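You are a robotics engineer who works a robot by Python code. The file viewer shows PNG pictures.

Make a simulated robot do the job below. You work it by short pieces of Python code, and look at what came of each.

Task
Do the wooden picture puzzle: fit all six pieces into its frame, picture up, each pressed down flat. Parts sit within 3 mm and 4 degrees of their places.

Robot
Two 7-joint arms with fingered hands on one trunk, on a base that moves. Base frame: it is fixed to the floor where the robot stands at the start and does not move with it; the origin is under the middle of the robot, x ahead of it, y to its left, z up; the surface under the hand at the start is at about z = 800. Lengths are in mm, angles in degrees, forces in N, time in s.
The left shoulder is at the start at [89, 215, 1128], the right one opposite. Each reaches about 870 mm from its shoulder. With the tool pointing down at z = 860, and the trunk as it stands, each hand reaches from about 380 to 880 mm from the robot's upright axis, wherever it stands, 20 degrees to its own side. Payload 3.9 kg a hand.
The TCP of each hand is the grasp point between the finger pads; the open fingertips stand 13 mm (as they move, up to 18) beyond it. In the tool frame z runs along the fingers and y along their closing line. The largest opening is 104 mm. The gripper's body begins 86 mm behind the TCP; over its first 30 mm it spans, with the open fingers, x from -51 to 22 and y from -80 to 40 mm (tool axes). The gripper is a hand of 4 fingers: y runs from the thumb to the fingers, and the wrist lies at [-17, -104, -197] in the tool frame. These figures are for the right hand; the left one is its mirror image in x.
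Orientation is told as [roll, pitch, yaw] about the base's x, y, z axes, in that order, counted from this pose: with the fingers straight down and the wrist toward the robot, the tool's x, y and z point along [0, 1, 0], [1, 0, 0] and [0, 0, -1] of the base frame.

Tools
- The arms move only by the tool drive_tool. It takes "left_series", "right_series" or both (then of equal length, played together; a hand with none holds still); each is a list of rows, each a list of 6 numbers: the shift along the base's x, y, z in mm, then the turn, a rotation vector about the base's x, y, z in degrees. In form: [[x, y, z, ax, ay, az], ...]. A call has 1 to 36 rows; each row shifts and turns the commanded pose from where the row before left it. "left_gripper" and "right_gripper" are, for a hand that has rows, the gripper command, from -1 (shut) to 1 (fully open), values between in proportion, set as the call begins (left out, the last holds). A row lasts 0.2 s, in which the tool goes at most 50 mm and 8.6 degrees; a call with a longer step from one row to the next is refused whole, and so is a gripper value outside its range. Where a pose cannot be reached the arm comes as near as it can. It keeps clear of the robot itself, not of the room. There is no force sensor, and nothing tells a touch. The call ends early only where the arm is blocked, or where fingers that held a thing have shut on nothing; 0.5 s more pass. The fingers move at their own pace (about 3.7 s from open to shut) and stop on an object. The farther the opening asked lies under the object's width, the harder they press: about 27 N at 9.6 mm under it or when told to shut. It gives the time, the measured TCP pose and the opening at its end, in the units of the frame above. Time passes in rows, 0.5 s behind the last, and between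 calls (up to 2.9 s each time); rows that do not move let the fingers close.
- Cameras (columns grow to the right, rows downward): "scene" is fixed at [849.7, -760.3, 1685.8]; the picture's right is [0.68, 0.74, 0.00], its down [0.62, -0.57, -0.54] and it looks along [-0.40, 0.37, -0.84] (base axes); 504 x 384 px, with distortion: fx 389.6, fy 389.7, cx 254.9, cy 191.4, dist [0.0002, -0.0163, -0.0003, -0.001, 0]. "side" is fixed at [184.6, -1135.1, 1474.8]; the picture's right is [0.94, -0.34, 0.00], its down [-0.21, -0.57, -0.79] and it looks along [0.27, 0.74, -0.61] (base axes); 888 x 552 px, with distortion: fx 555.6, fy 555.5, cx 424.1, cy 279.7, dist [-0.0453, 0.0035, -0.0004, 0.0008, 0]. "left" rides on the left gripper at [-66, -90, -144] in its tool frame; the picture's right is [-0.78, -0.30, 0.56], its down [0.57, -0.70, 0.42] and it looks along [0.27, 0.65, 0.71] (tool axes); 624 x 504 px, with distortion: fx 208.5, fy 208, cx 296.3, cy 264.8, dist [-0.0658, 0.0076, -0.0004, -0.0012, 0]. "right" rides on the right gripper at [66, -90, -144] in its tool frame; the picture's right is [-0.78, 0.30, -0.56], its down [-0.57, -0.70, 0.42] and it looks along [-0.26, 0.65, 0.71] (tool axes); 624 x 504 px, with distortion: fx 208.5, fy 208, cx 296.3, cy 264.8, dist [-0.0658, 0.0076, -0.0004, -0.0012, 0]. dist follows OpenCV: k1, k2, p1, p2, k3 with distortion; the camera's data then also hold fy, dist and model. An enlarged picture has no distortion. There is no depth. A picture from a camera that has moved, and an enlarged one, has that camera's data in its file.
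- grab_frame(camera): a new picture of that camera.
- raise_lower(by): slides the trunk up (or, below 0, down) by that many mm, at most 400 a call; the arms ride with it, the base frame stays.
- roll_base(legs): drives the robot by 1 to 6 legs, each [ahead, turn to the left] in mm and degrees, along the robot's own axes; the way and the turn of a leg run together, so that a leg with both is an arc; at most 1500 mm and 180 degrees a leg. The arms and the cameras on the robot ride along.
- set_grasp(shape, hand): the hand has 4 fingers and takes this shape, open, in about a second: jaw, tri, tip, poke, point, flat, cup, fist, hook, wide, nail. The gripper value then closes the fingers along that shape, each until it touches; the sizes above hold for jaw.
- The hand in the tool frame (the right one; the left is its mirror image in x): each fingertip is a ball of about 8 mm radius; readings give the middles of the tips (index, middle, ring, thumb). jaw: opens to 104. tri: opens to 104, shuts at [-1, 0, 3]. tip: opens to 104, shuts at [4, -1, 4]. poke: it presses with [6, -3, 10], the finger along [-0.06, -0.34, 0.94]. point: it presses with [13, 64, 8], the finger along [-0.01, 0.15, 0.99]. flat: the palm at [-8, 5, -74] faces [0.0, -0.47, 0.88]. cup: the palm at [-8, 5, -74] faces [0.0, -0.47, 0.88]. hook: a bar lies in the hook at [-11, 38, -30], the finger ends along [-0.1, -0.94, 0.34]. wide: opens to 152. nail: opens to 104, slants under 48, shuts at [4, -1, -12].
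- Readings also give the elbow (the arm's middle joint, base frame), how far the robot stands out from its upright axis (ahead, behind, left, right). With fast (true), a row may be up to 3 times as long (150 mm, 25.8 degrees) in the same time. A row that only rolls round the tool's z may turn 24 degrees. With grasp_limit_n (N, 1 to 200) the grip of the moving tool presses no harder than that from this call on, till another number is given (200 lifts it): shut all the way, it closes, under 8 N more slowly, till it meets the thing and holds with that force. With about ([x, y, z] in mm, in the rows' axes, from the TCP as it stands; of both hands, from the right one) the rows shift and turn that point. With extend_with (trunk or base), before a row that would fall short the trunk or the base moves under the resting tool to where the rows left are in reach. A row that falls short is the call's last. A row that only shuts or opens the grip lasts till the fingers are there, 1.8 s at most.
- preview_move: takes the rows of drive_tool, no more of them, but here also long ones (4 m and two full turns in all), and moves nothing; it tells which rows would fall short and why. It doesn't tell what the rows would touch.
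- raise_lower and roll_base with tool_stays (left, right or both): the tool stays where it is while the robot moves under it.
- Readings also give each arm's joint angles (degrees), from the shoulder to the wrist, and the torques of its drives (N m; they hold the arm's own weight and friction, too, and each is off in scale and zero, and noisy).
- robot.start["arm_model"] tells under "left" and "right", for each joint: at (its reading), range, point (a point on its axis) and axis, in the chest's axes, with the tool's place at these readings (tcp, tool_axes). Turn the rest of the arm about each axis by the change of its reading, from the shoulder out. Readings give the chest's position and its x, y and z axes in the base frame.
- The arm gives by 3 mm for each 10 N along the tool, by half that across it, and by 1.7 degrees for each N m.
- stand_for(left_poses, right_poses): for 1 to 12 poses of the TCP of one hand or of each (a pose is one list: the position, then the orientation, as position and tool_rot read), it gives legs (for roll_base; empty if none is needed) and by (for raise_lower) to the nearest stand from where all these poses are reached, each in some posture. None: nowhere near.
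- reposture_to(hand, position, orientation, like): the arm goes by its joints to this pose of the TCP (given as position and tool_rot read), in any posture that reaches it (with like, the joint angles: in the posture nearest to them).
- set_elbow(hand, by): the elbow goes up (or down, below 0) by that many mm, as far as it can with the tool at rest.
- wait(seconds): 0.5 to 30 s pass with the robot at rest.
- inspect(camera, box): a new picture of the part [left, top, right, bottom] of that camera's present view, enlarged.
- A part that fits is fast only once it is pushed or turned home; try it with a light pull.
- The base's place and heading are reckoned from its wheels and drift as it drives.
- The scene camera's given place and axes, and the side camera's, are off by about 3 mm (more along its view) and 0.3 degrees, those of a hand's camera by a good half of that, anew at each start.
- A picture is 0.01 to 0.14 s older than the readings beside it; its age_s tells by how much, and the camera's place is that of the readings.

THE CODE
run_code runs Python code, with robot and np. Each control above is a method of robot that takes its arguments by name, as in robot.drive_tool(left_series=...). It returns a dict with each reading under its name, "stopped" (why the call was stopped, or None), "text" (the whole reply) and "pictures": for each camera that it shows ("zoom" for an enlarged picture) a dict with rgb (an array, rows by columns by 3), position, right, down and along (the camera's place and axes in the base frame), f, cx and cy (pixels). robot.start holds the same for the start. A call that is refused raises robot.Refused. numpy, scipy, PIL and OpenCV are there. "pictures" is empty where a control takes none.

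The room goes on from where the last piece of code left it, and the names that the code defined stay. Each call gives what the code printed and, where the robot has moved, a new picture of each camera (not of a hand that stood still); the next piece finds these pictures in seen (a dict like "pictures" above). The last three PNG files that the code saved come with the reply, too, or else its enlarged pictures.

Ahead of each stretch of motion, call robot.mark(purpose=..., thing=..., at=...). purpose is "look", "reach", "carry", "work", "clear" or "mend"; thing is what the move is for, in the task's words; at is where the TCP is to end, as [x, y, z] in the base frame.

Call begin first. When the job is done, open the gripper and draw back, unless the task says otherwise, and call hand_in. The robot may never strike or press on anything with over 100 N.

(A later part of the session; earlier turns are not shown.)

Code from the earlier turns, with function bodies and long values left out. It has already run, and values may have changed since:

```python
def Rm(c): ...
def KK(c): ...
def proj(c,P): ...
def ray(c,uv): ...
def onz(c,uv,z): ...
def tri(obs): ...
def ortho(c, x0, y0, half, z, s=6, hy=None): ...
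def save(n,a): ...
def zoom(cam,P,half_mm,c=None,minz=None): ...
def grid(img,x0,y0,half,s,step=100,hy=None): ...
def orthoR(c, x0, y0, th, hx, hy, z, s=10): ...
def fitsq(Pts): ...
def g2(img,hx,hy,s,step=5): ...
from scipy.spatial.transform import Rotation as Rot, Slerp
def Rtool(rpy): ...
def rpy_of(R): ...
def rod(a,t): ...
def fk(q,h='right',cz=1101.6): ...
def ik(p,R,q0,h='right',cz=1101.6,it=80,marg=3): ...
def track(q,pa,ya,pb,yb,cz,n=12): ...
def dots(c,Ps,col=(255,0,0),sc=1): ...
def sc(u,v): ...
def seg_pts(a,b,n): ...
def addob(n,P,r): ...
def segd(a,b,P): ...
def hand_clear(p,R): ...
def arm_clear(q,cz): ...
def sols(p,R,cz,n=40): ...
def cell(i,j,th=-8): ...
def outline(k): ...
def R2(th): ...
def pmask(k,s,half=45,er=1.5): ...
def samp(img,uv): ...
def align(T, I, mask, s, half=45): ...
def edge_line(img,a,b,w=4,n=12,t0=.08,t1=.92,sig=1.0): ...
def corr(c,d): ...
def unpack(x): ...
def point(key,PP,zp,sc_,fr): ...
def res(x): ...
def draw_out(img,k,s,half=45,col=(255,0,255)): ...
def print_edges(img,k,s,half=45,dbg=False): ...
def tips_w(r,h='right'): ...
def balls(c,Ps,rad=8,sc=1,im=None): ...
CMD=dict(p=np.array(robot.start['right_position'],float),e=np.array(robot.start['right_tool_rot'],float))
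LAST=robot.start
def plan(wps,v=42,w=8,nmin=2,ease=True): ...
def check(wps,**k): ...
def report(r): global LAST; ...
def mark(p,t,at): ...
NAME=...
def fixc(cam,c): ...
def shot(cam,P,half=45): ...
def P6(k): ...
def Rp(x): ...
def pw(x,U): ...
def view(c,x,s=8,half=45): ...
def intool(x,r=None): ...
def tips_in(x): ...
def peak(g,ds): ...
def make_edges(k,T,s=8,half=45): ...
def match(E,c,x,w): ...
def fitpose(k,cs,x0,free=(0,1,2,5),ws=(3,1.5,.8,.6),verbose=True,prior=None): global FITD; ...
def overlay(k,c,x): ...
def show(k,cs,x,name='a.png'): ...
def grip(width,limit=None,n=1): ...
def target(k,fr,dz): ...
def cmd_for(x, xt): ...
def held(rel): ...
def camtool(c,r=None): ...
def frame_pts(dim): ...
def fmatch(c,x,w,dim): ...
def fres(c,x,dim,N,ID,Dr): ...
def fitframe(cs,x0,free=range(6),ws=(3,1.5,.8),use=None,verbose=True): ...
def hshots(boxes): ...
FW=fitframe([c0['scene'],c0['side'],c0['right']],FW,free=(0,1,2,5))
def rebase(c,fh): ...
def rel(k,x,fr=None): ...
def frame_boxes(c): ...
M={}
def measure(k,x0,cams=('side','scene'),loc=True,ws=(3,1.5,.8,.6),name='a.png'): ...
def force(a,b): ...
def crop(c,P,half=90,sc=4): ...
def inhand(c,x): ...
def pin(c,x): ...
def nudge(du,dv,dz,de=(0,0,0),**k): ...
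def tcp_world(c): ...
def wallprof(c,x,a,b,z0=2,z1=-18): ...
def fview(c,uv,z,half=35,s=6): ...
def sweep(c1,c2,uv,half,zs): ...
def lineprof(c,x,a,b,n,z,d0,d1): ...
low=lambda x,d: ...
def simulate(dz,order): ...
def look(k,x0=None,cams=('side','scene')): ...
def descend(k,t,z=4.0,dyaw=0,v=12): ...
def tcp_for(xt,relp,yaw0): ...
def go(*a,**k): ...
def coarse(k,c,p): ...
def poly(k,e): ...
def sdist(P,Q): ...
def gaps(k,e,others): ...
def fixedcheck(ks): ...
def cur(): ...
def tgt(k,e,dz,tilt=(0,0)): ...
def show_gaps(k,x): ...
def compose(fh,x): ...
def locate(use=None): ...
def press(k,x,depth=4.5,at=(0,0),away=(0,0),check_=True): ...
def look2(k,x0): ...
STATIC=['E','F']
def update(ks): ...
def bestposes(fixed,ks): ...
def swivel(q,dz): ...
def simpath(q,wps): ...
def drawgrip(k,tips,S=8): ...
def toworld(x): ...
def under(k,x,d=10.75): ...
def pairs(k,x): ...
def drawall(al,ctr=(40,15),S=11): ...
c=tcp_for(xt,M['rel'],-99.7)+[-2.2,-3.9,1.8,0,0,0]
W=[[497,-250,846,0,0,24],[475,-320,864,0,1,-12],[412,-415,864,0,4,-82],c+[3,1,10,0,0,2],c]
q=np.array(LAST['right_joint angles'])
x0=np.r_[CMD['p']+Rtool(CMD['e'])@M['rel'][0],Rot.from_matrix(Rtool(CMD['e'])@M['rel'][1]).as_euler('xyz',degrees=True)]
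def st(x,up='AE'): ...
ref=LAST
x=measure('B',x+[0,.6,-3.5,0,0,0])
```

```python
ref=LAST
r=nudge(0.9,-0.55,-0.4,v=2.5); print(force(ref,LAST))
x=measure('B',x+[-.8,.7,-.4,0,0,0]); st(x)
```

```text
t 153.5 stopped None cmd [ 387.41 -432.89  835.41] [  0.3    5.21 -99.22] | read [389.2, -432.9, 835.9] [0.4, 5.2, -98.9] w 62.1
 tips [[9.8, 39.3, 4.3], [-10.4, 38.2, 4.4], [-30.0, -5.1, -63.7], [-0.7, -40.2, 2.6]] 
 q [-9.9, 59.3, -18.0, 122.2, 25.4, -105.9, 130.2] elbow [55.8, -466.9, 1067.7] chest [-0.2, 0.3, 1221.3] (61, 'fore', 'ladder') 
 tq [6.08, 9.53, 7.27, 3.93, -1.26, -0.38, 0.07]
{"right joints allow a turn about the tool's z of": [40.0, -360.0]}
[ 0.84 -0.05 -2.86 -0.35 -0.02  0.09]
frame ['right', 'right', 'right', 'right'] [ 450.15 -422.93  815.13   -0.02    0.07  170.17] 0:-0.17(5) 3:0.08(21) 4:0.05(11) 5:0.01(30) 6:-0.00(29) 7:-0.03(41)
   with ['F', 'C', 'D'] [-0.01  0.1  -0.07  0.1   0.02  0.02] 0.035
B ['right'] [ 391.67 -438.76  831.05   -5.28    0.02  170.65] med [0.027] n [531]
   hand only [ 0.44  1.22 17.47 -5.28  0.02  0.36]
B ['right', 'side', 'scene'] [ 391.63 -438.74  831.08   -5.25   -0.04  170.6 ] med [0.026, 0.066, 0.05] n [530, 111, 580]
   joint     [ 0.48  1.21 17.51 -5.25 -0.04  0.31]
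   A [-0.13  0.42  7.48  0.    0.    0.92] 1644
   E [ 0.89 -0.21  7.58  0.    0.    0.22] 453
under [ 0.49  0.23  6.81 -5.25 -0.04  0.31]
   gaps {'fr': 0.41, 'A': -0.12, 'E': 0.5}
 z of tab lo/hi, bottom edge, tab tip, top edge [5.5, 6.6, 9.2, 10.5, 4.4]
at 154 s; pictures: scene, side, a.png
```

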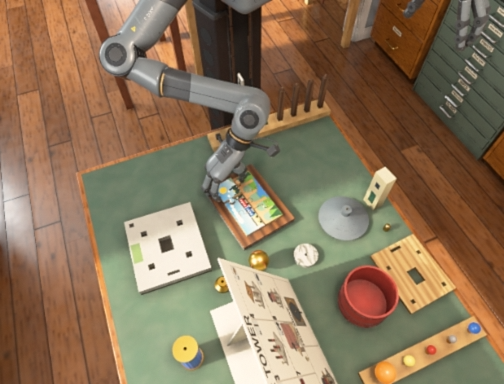

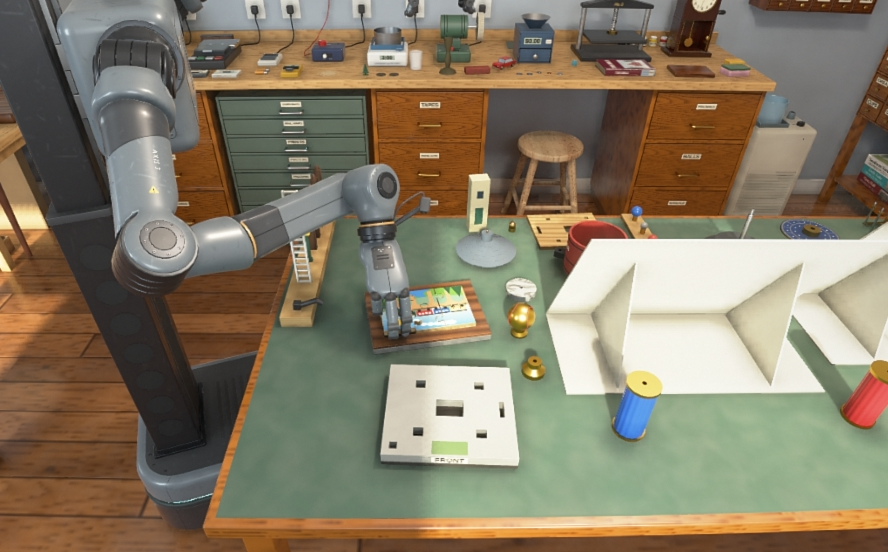

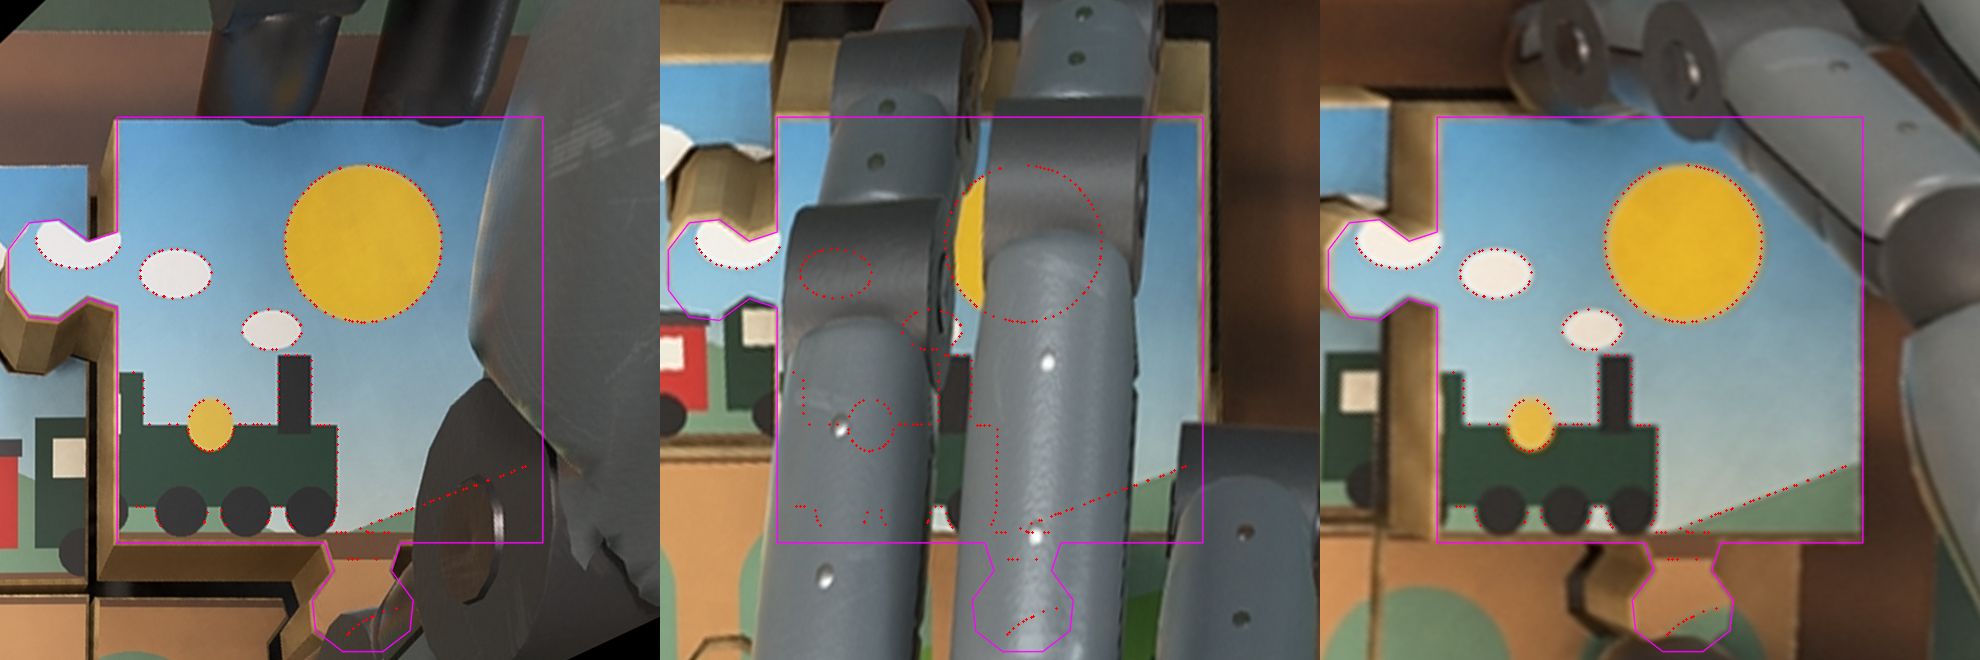

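```python
r=nudge(0.0,-0.1,-2.6,v=2); print(force(ref,LAST))
x=measure('B',x+[0,.1,-2.6,0,0,0]); st(x)
Pth=pw(x,[0,-33,-10])[0]
save('b.png',np.hstack([np.pad(shot('scene',Pth,28)['rgb'],((0,130),(0,0),(0,0)))[:503],shot('right',compose(M['fh'],np.r_[Pth,0,0,0])[:3],28)['rgb'][:503]]))
```

```text
t 154.4 stopped None cmd [ 387.43 -432.79  832.81] [  0.3    5.21 -99.22] | read [387.8, -433.9, 834.2] [0.4, 5.1, -98.8] w 60.8
 tips [[10.2, 39.3, 3.1], [-10.4, 38.2, 4.4], [-30.0, -5.1, -63.7], [1.3, -38.3, 2.9]] 
 q [-9.7, 59.9, -18.6, 121.9, 25.8, -105.5, 130.7] elbow [56.7, -470.7, 1067.4] chest [-0.4, 0.4, 1221.7] (62, 'fore', 'ladder') 
 tq [6.38, 7.7, 6.04, 3.33, -1.02, -0.16, 0.13]
{"right joints allow a turn about the tool's z of": [40.0, -360.0]}
[-0.57 -0.98  0.81 -0.04 -0.12  0.19]
frame ['right', 'right', 'right', 'right'] [ 449.68 -424.88  815.75    0.      0.07  170.25] 0:-0.12(5) 3:0.10(21) 4:0.02(11) 5:0.00(27) 6:-0.00(27) 7:-0.03(44)
   with ['F', 'C', 'D'] [ 0.02  0.1  -0.08  0.12 -0.01  0.03] 0.035
B ['right'] [ 392.07 -439.27  829.21   -5.87    1.04  169.77] med [0.028] n [530]
   hand only [-0.04  1.66 15.64 -5.87  1.04 -0.52]
B ['right', 'side', 'scene'] [ 392.04 -439.25  829.25   -5.86    0.98  169.73] med [0.026, 0.057, 0.043] n [530, 99, 572]
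   joint     [-0.01  1.64 15.68 -5.86  0.98 -0.56]
   A [-0.13  0.42  7.48  0.    0.    0.92] 1665
   E [ 0.88 -0.21  7.58  0.    0.    0.22] 440
under [-0.2   0.55  4.99 -5.86  0.98 -0.56]
   gaps {'fr': 0.14, 'A': 0.05, 'E': -0.62}
 z of tab lo/hi, bottom edge, tab tip, top edge [4.2, 5.3, 7.7, 9.0, 2.3]
at 154 s; pictures: scene, side, a.png, b.png
```

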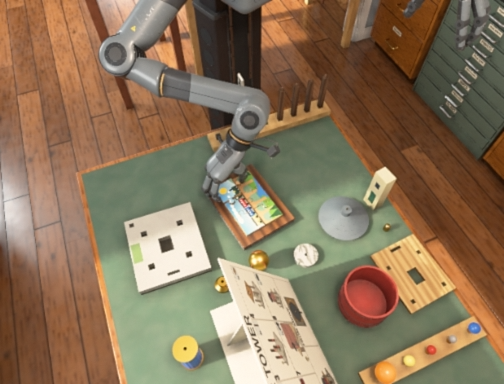

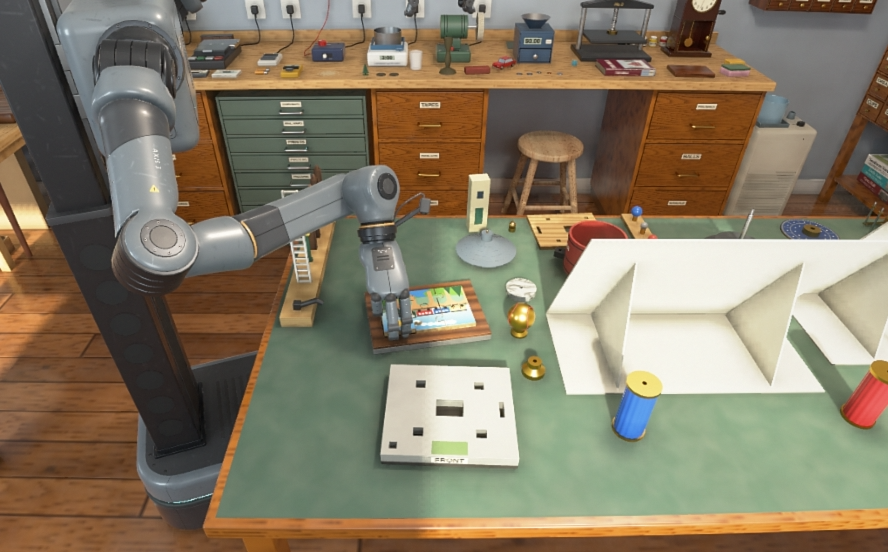

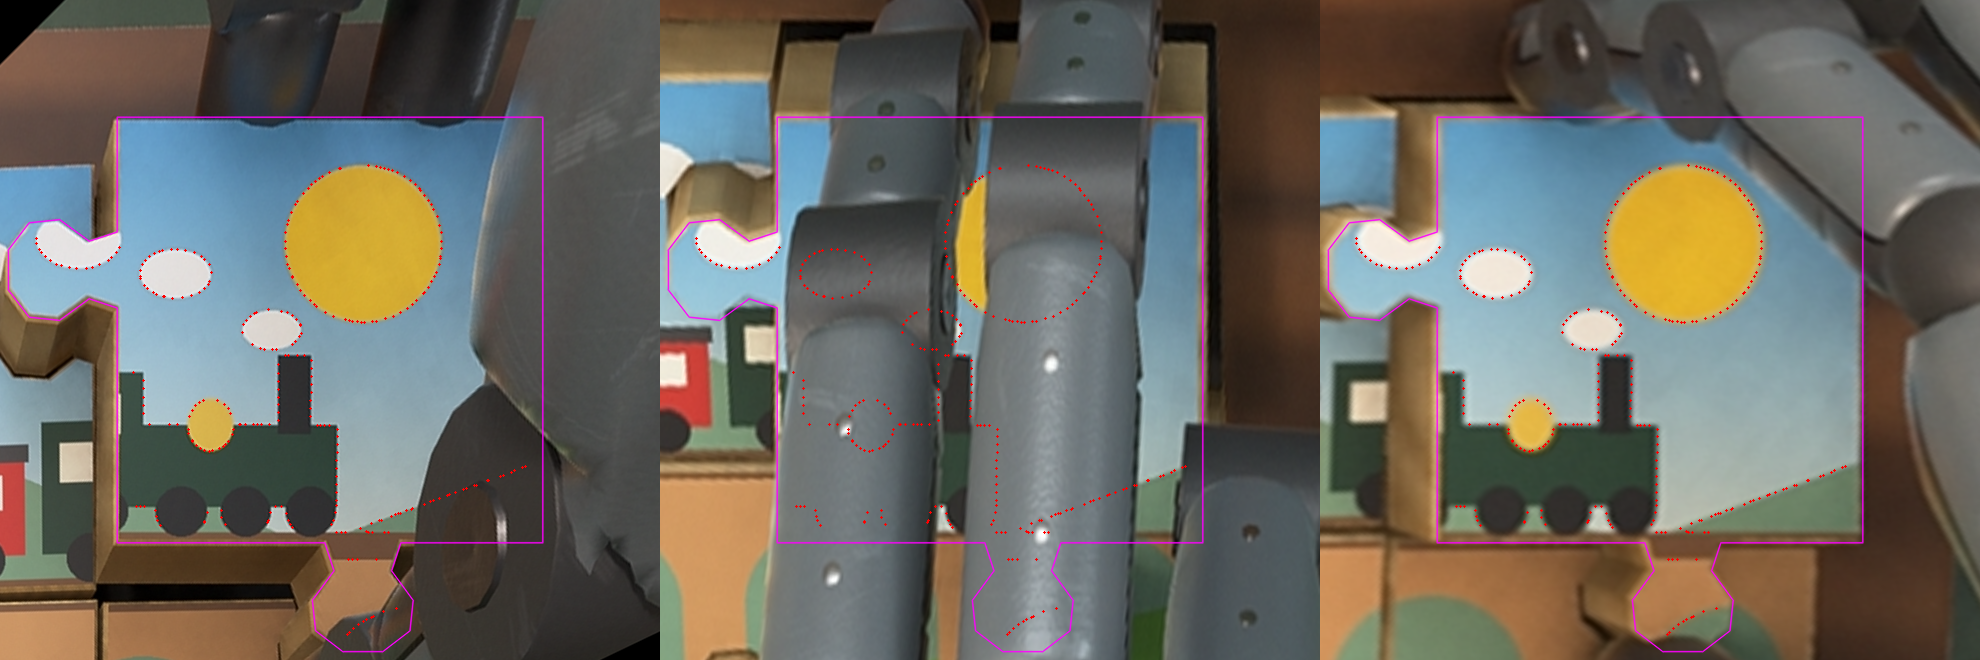

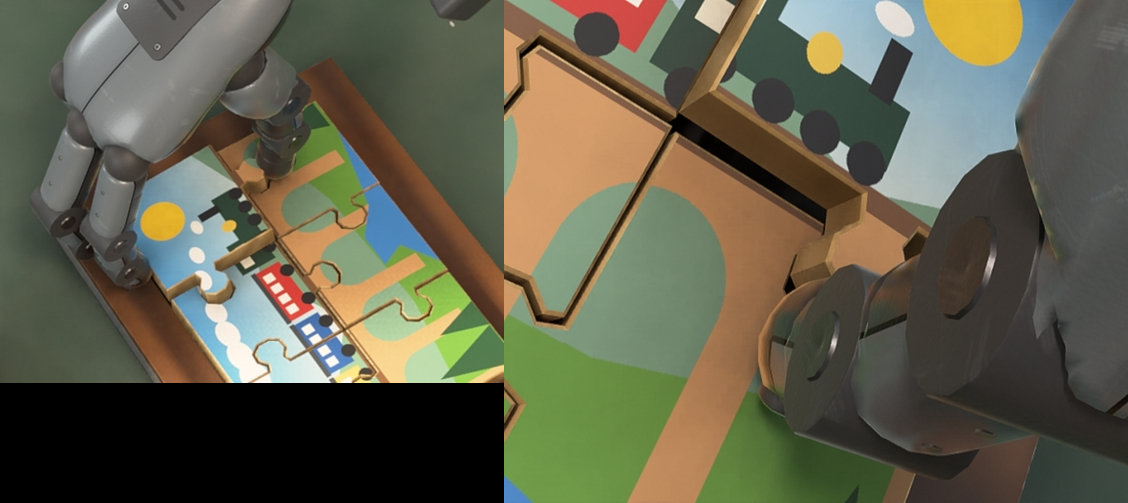

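```python
print(pin(M['cs'][0],x))
r=nudge(0.85,-0.45,0.5,de=(0,0,0.85),v=2); print(force(ref,LAST))
x=measure('B',x+[-.7,.6,.4,0,0,.8]); st(x); print(pin(M['cs'][0],x))
Pth=pw(x,[0,-33,-10])[0]
save('b.png',np.hstack([np.pad(shot('scene',Pth,28)['rgb'],((0,130),(0,0),(0,0)))[:503],shot('right',compose(M['fh'],np.r_[Pth,0,0,0])[:3],28)['rgb'][:503]]))
```

```text
[  4.53   9.4    2.36  -0.53   0.77 -91.32]
t 155.2 stopped None cmd [ 386.67 -432.2   833.31] [  0.3    5.21 -98.37] | read [386.5, -433.0, 834.1] [0.3, 4.9, -98.5] w 61.2
 tips [[10.2, 39.3, 3.1], [-10.4, 38.2, 4.4], [-30.0, -5.1, -63.7], [0.3, -40.4, 3.0]] 
 q [-9.9, 60.1, -18.8, 122.3, 25.5, -105.4, 130.5] elbow [56.5, -470.7, 1069.1] chest [-0.0, 0.1, 1221.6] (60, 'fore', 'ladder') 
 tq [5.25, 8.14, 6.95, 4.31, -0.99, -0.25, 0.09]
{"right joints allow a turn about the tool's z of": [40.0, -360.0]}
[ 1.68 -1.44 -2.2  -0.34  0.12  0.09]
frame ['right', 'right', 'right', 'right'] [ 448.94 -425.91  815.61    0.08   -0.    170.16] 0:-0.16(5) 3:0.06(28) 4:0.05(11) 5:0.01(28) 6:-0.00(27) 7:-0.04(44)
   with ['F', 'C', 'D'] [ 0.01  0.09 -0.06  0.09  0.    0.03] 0.039
B ['right'] [ 391.12 -438.3   829.04   -5.4     1.15  170.65] med [0.028] n [532]
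   hand only [ 1.06  0.87 15.46 -5.4   1.15  0.37]
B ['right', 'side', 'scene'] [ 391.06 -438.3   829.05   -5.38    1.05  170.6 ] med [0.03, 0.061, 0.053] n [532, 106, 579]
   joint     [ 1.12  0.87 15.48 -5.38  1.05  0.32]
   A [0.15 0.22 7.48 0.   0.   0.3 ] 1658
   E [ 0.88 -0.21  7.58  0.    0.    0.2 ] 445
under [ 0.93 -0.14  4.78 -5.38  1.05  0.32]
   gaps {'fr': -0.02, 'A': -0.12, 'E': 0.56}
 z of tab lo/hi, bottom edge, tab tip, top edge [4.1, 5.2, 7.3, 8.5, 2.3]
[  4.35   9.27   2.53  -0.24   0.9  -90.99]
at 155 s; pictures: scene, side, a.png, b.png
```

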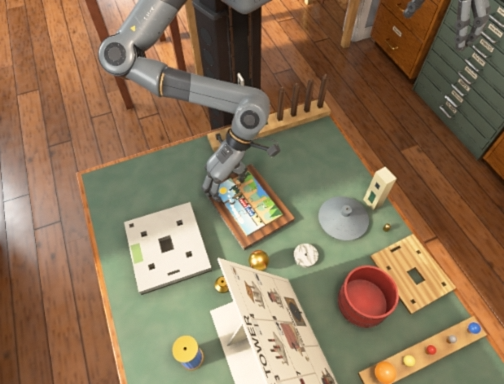

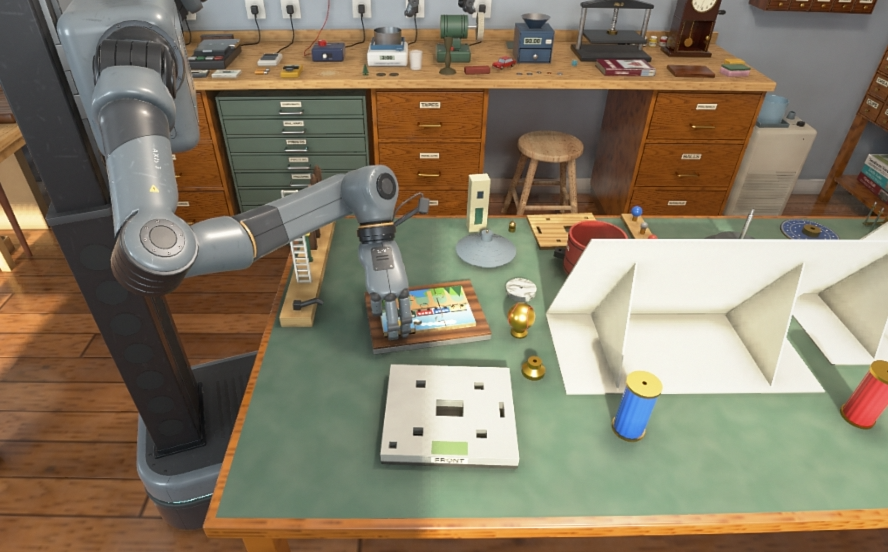

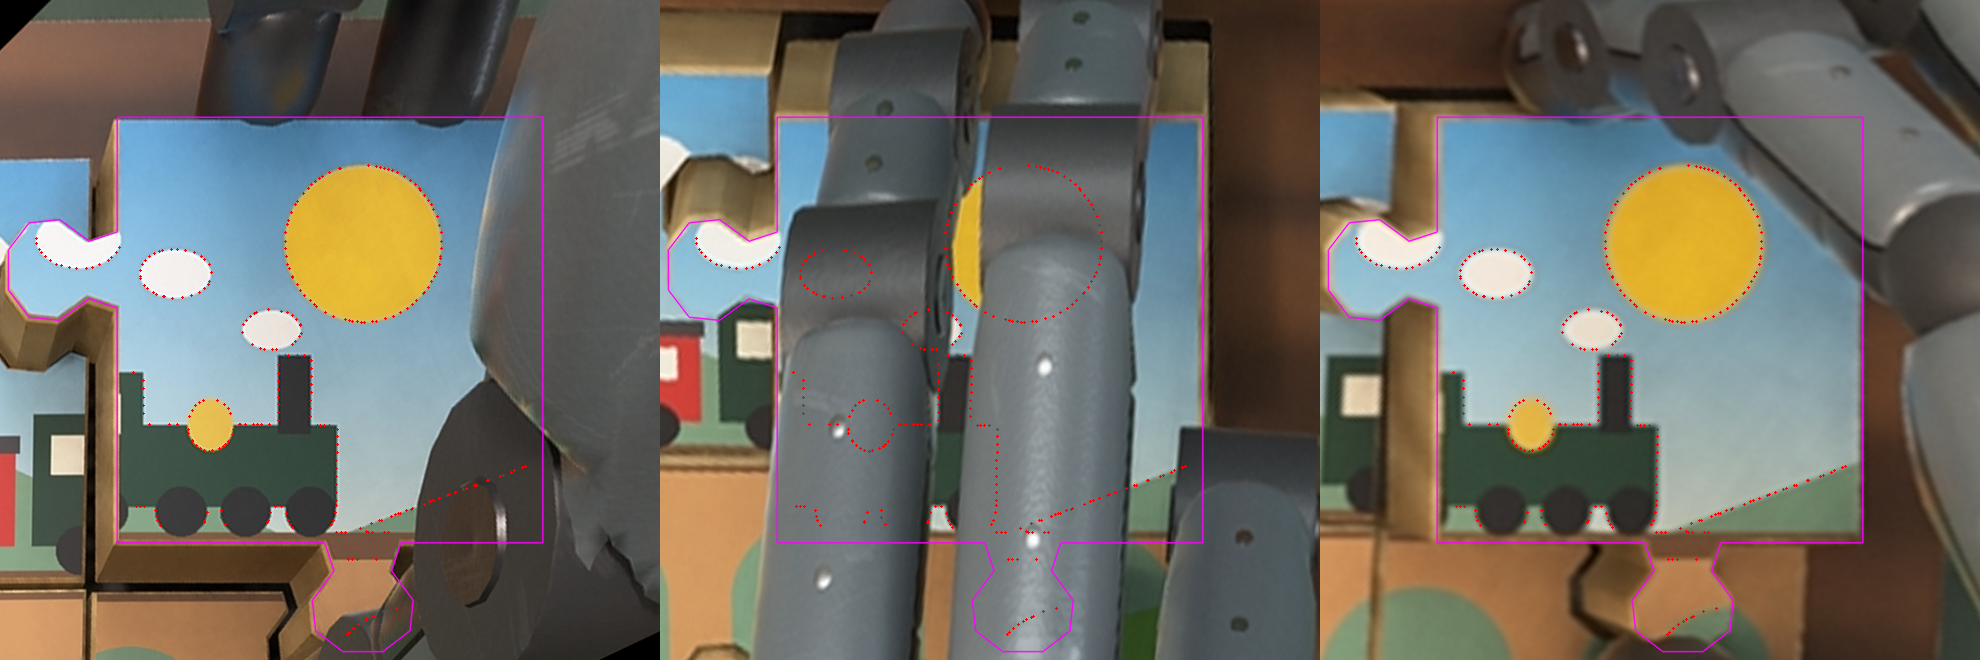

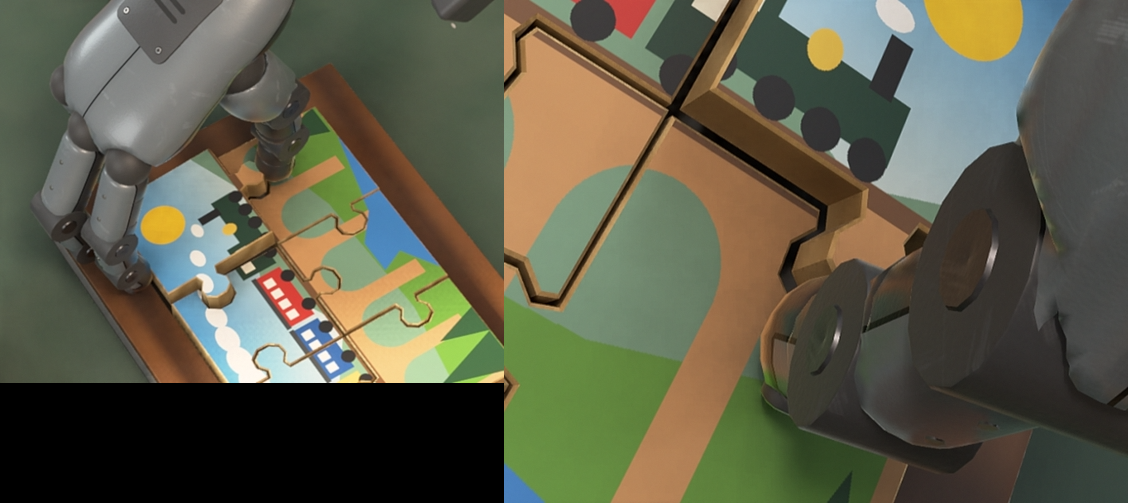

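```python
al=bestposes(cur(),'B')
r=nudge(-0.45,0.25,-0.1,de=(0,0,-0.15),v=2); print(force(ref,LAST))
x=measure('B',x+[.4,-.3,0,0,0,0]); st(x); print(pin(M['cs'][0],x))
```

```text
{'B': ([0.55, 0.16, 0.0], 0.45)}
t 155.7 stopped None cmd [ 387.07 -432.52  833.21] [  0.3    5.21 -98.52] | read [386.5, -433.2, 833.9] [0.3, 4.9, -98.5] w 61.2
 tips [[10.2, 39.3, 3.1], [-10.4, 38.2, 4.4], [-30.0, -5.1, -63.7], [0.3, -40.4, 3.0]] 
 q [-9.9, 60.0, -18.8, 122.3, 25.5, -105.3, 130.5] elbow [56.5, -470.7, 1069.1] chest [-0.1, 0.2, 1221.7] (60, 'fore', 'ladder') 
 tq [6.39, 7.49, 6.21, 3.78, -0.87, -0.01, 0.03]
{"right joints allow a turn about the tool's z of": [40.0, -360.0]}
[-0.7  -1.65  0.22 -0.18 -0.17  0.13]
frame ['right', 'right', 'right', 'right'] [ 448.95 -426.08  815.41    0.1    -0.    170.16] 0:-0.18(5) 3:0.07(27) 4:0.06(11) 5:0.01(28) 6:-0.00(28) 7:-0.03(44)
   with ['F', 'C', 'D'] [ 0.02  0.1  -0.06  0.1  -0.    0.03] 0.04
B ['right'] [ 391.08 -438.31  828.98   -5.42    1.05  170.65] med [0.029] n [532]
   hand only [ 1.1   0.88 15.41 -5.42  1.05  0.36]
B ['right', 'side', 'scene'] [ 391.03 -438.33  828.95   -5.37    0.94  170.6 ] med [0.026, 0.06, 0.045] n [533, 106, 583]
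   joint     [ 1.15  0.91 15.38 -5.37  0.94  0.31]
   A [0.21 0.18 7.48 0.   0.   0.22] 1659
   E [ 0.88 -0.21  7.58  0.    0.    0.2 ] 440
under [ 0.98 -0.1   4.68 -5.37  0.94  0.31]
   gaps {'fr': -0.07, 'A': -0.02, 'E': 0.51}
 z of tab lo/hi, bottom edge, tab tip, top edge [3.9, 5.0, 7.2, 8.4, 2.2]
[  4.35   9.3    2.59  -0.19   0.77 -90.98]
at 156 s; pictures: scene, side, a.png
```

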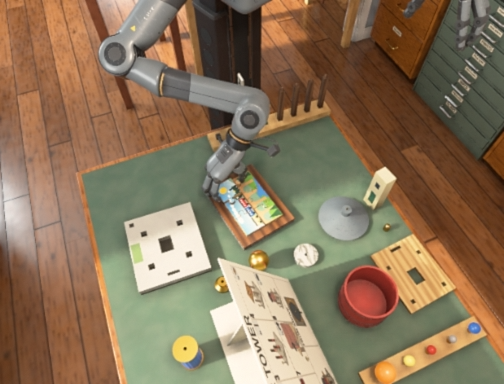

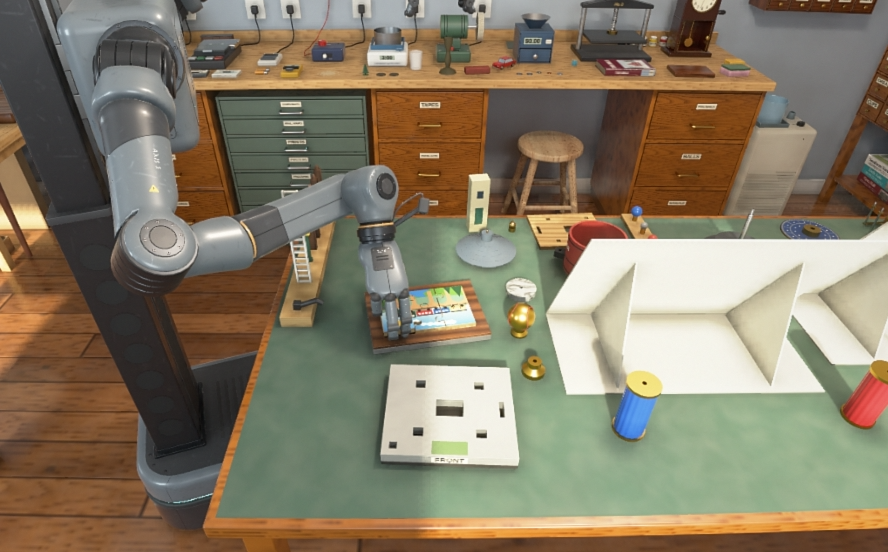

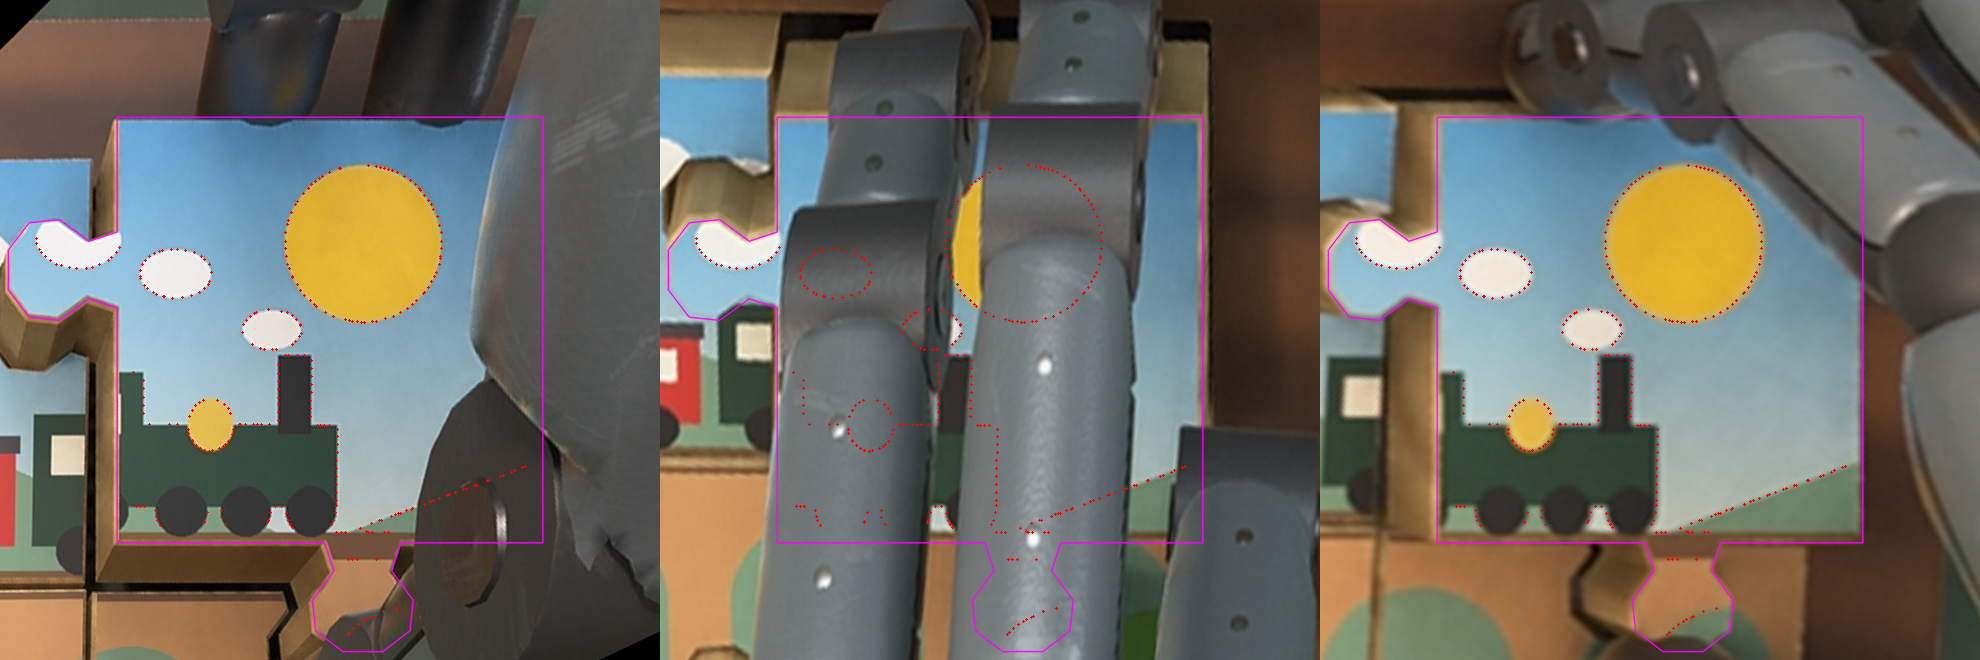

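```python
r=nudge(-0.4,0.1,0.1,v=2); print(force(ref,LAST))
x=measure('B',x+[.3,-.2,0,0,0,0]); st(x); print(pin(M['cs'][0],x))
```

```text
t 156.2 stopped None cmd [ 387.45 -432.69  833.31] [  0.3    5.21 -98.52] | read [386.5, -433.1, 833.9] [0.3, 4.9, -98.5] w 61.2
 tips [[10.2, 39.3, 3.1], [-10.4, 38.2, 4.4], [-30.0, -5.1, -63.7], [0.3, -40.4, 3.0]] 
 q [-9.8, 60.0, -18.9, 122.2, 25.4, -105.4, 130.5] elbow [56.5, -470.7, 1069.1] chest [-0.2, 0.3, 1221.7] (60, 'fore', 'ladder') 
 tq [6.06, 8.01, 6.52, 3.75, -0.8, -0.19, 0.06]
{"right joints allow a turn about the tool's z of": [40.0, -360.0]}
[ 0.33 -1.13 -0.7  -0.36 -0.13  0.17]
frame ['right', 'right', 'right', 'right'] [ 448.97 -425.89  815.65    0.06   -0.    170.17] 0:-0.18(5) 3:0.09(27) 4:0.05(11) 5:0.01(28) 6:-0.01(27) 7:-0.03(44)
   with ['F', 'C', 'D'] [ 0.03  0.1  -0.08  0.12 -0.01  0.02] 0.035
B ['right'] [ 391.08 -438.32  828.82   -5.27    0.85  170.66] med [0.028] n [532]
   hand only [ 1.1   0.89 15.25 -5.27  0.85  0.37]
B ['right', 'side', 'scene'] [ 391.04 -438.32  828.84   -5.25    0.77  170.61] med [0.025, 0.06, 0.05] n [531, 106, 574]
   joint     [ 1.14  0.9  15.27 -5.25  0.77  0.32]
   A [0.21 0.18 7.48 0.   0.   0.22] 1660
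   E [ 0.88 -0.21  7.58  0.    0.    0.21] 440
under [ 1.   -0.09  4.56 -5.25  0.77  0.32]
   gaps {'fr': -0.1, 'A': -0.02, 'E': 0.48}
 z of tab lo/hi, bottom edge, tab tip, top edge [3.8, 4.8, 7.0, 8.2, 2.1]
[  4.35   9.21   2.54  -0.17   0.6  -90.99]
at 156 s; pictures: scene, side, a.png
```

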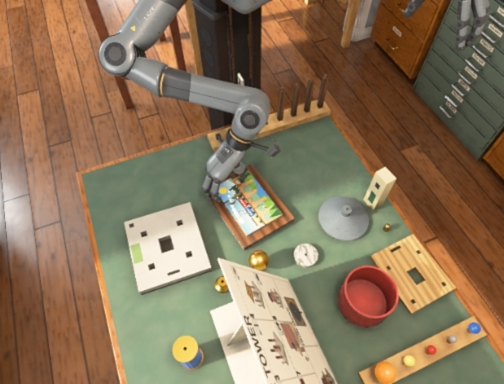

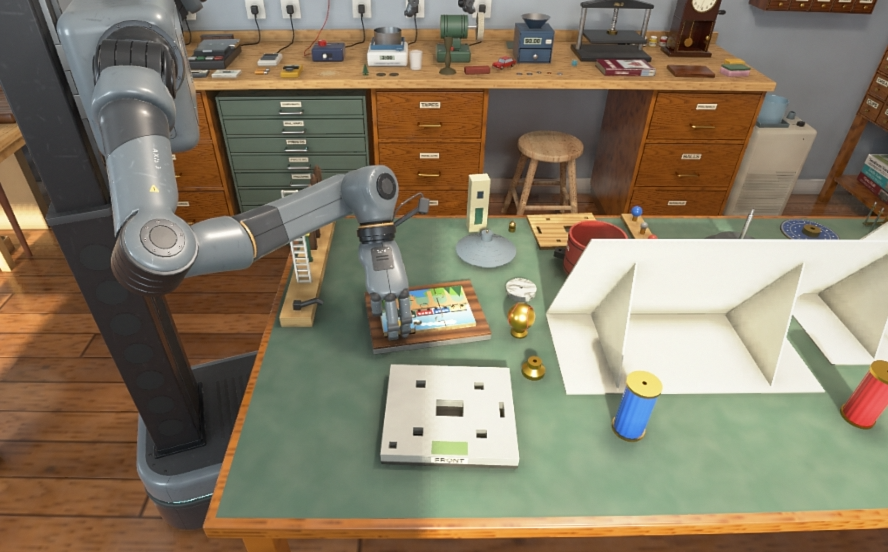

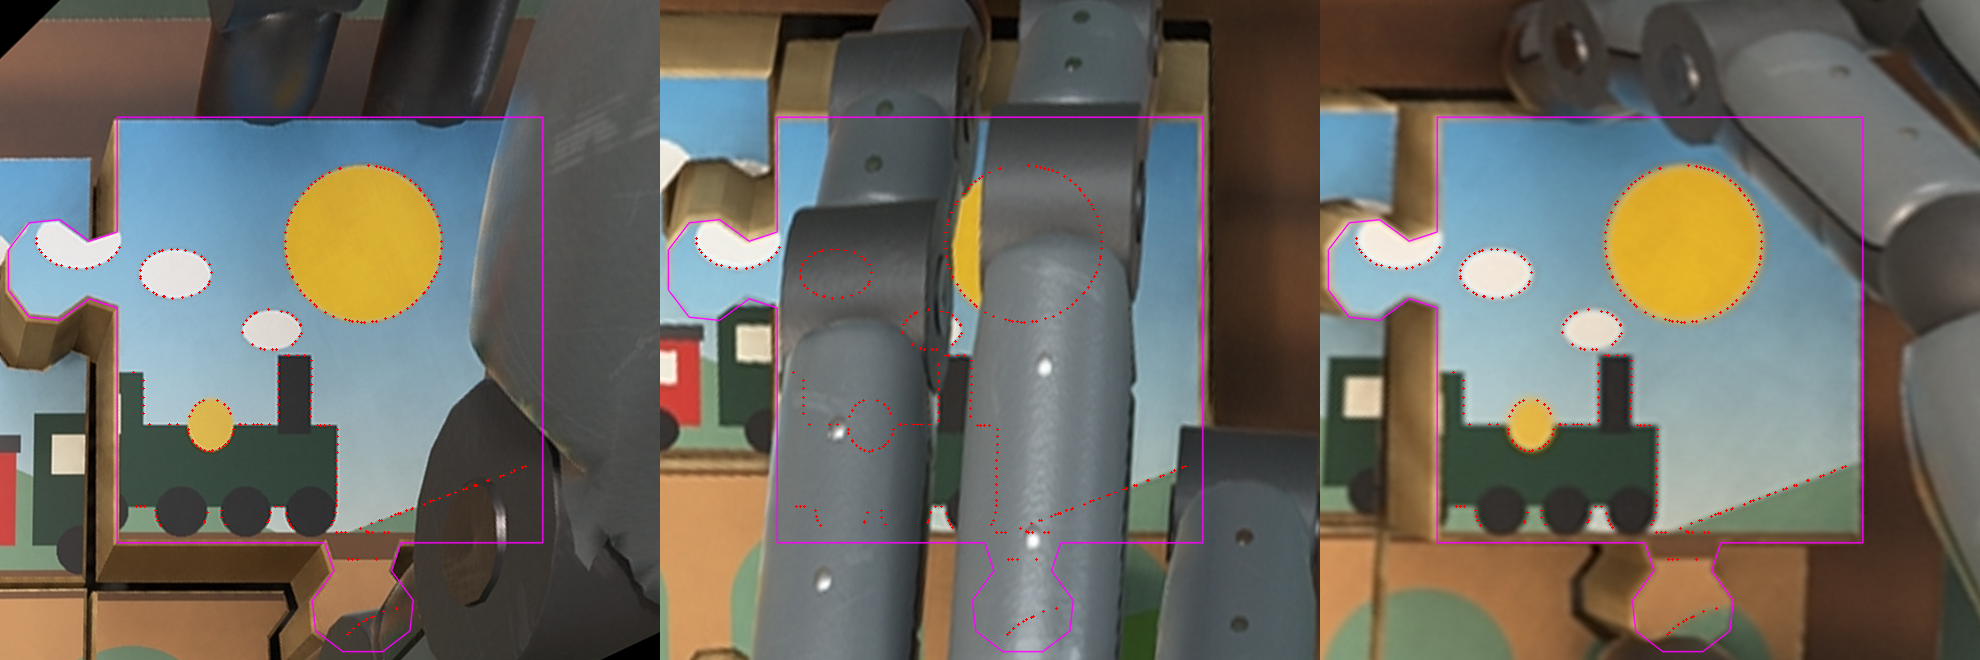

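```python
r=nudge(0.2,-0.15,0.6,v=2); print(force(ref,LAST))
x=measure('B',x+[.3,-.2,.2,0,0,0]); st(x); print(pin(M['cs'][0],x))
```

```text
t 156.7 stopped None cmd [ 387.28 -432.51  833.91] [  0.3    5.21 -98.52] | read [386.5, -433.1, 834.0] [0.3, 4.9, -98.5] w 61.2
 tips [[10.2, 39.3, 3.1], [-10.4, 38.2, 4.4], [-30.0, -5.1, -63.7], [0.3, -40.4, 3.0]] 
 q [-9.9, 60.0, -18.8, 122.3, 25.5, -105.4, 130.5] elbow [56.5, -470.7, 1069.1] chest [-0.1, 0.2, 1221.6] (60, 'fore', 'ladder') 
 tq [5.72, 8.24, 7.05, 3.35, -0.99, -0.23, 0.08]
{"right joints allow a turn about the tool's z of": [40.0, -360.0]}
[ 0.13  0.33 -0.69 -0.44 -0.1   0.14]
frame ['right', 'right', 'right', 'right'] [ 448.99 -425.93  815.58    0.06    0.    170.17] 0:-0.18(5) 3:0.09(27) 4:0.04(11) 5:0.01(28) 6:-0.00(28) 7:-0.03(43)
   with ['F', 'C', 'D'] [ 0.04  0.09 -0.08  0.11 -0.02  0.03] 0.038
B ['right'] [ 391.09 -438.32  828.96   -5.38    0.95  170.63] med [0.028] n [533]
   hand only [ 1.09  0.89 15.39 -5.38  0.95  0.34]
B ['right', 'side', 'scene'] [ 391.05 -438.32  828.97   -5.34    0.88  170.58] med [0.026, 0.065, 0.046] n [532, 104, 582]
   joint     [ 1.13  0.9  15.4  -5.34  0.88  0.3 ]
   A [0.21 0.18 7.48 0.   0.   0.23] 1659
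   E [ 0.89 -0.21  7.58  0.    0.    0.21] 447
under [ 0.97 -0.1   4.7  -5.34  0.88  0.3 ]
   gaps {'fr': -0.06, 'A': -0.01, 'E': 0.53}
 z of tab lo/hi, bottom edge, tab tip, top edge [3.9, 5.0, 7.2, 8.4, 2.2]
[  4.35   9.23   2.57  -0.19   0.75 -90.98]
at 157 s; pictures: scene, side, a.png
```

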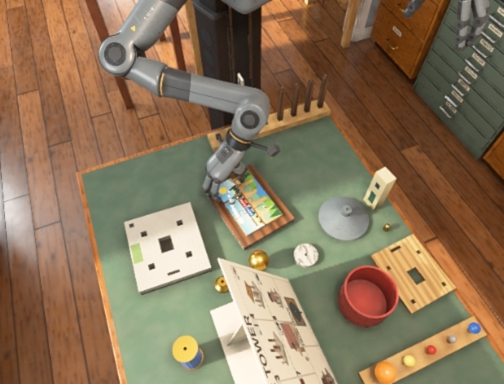

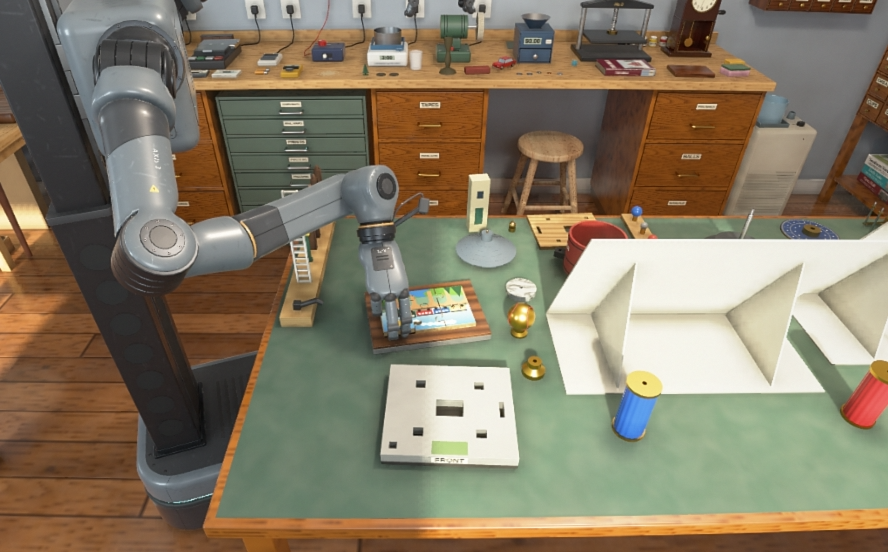

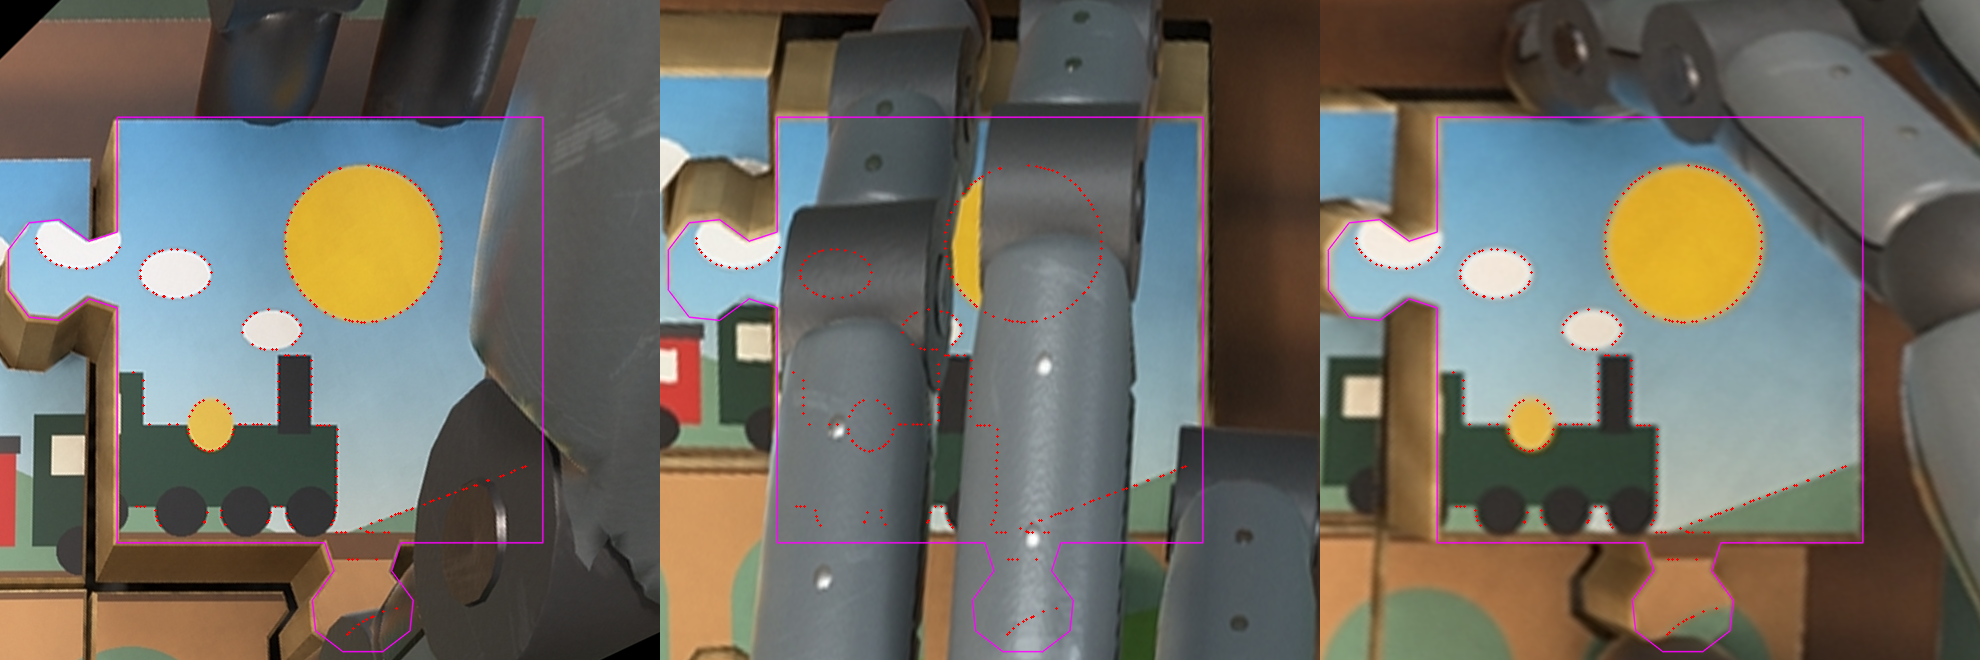

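```python
mark('clear',NAME['B'],CMD['p'])
grip(0,2)
x=measure('B',x); st(x); print(pin(M['cs'][0],x))
```

```text
t 157.4 stopped None cmd [ 387.28 -432.51  833.91] [  0.3    5.21 -98.52] | read [386.5, -433.0, 834.1] [0.3, 5.0, -98.5] w 62.3
 tips [[10.2, 39.3, 3.1], [-10.4, 38.2, 4.4], [-30.1, -5.2, -63.1], [-1.4, -39.4, 2.4]] 
 q [-9.9, 60.0, -18.8, 122.3, 25.5, -105.4, 130.5] elbow [56.5, -470.7, 1069.1] chest [-0.1, 0.3, 1221.7] (60, 'fore', 'ladder') 
 tq [5.75, 8.42, 6.67, 3.67, -1.05, -0.33, 0.11]
{"right joints allow a turn about the tool's z of": [40.0, -360.0]}
frame ['right', 'right', 'right', 'right'] [ 448.98 -425.89  815.63    0.07    0.01  170.17] 0:-0.18(5) 3:0.08(26) 4:0.06(11) 5:0.01(28) 6:-0.00(28) 7:-0.03(44)
   with ['F', 'C', 'D'] [ 0.04  0.09 -0.08  0.11 -0.02  0.03] 0.037
B ['right'] [ 390.74 -437.81  829.05   -5.4     1.3   171.43] med [0.029] n [531]
   hand only [ 1.52  0.44 15.48 -5.4   1.3   1.14]
B ['right', 'side', 'scene'] [ 390.7  -437.8   829.07   -5.38    1.23  171.39] med [0.026, 0.062, 0.042] n [532, 113, 584]
   joint     [ 1.55  0.44 15.5  -5.38  1.23  1.1 ]
   A [ 0.65 -0.25  7.48  0.    0.   -0.64] 1656
   E [ 0.89 -0.21  7.58  0.    0.    0.19] 449
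under [ 1.34 -0.57  4.8  -5.38  1.23  1.1 ]
   gaps {'fr': -0.8, 'A': -0.03, 'E': -0.32}
 z of tab lo/hi, bottom edge, tab tip, top edge [4.2, 5.3, 7.3, 8.5, 2.3]
[  3.91   8.91   2.59  -0.19   1.   -90.13]
at 157 s; pictures: scene, side, a.png
```

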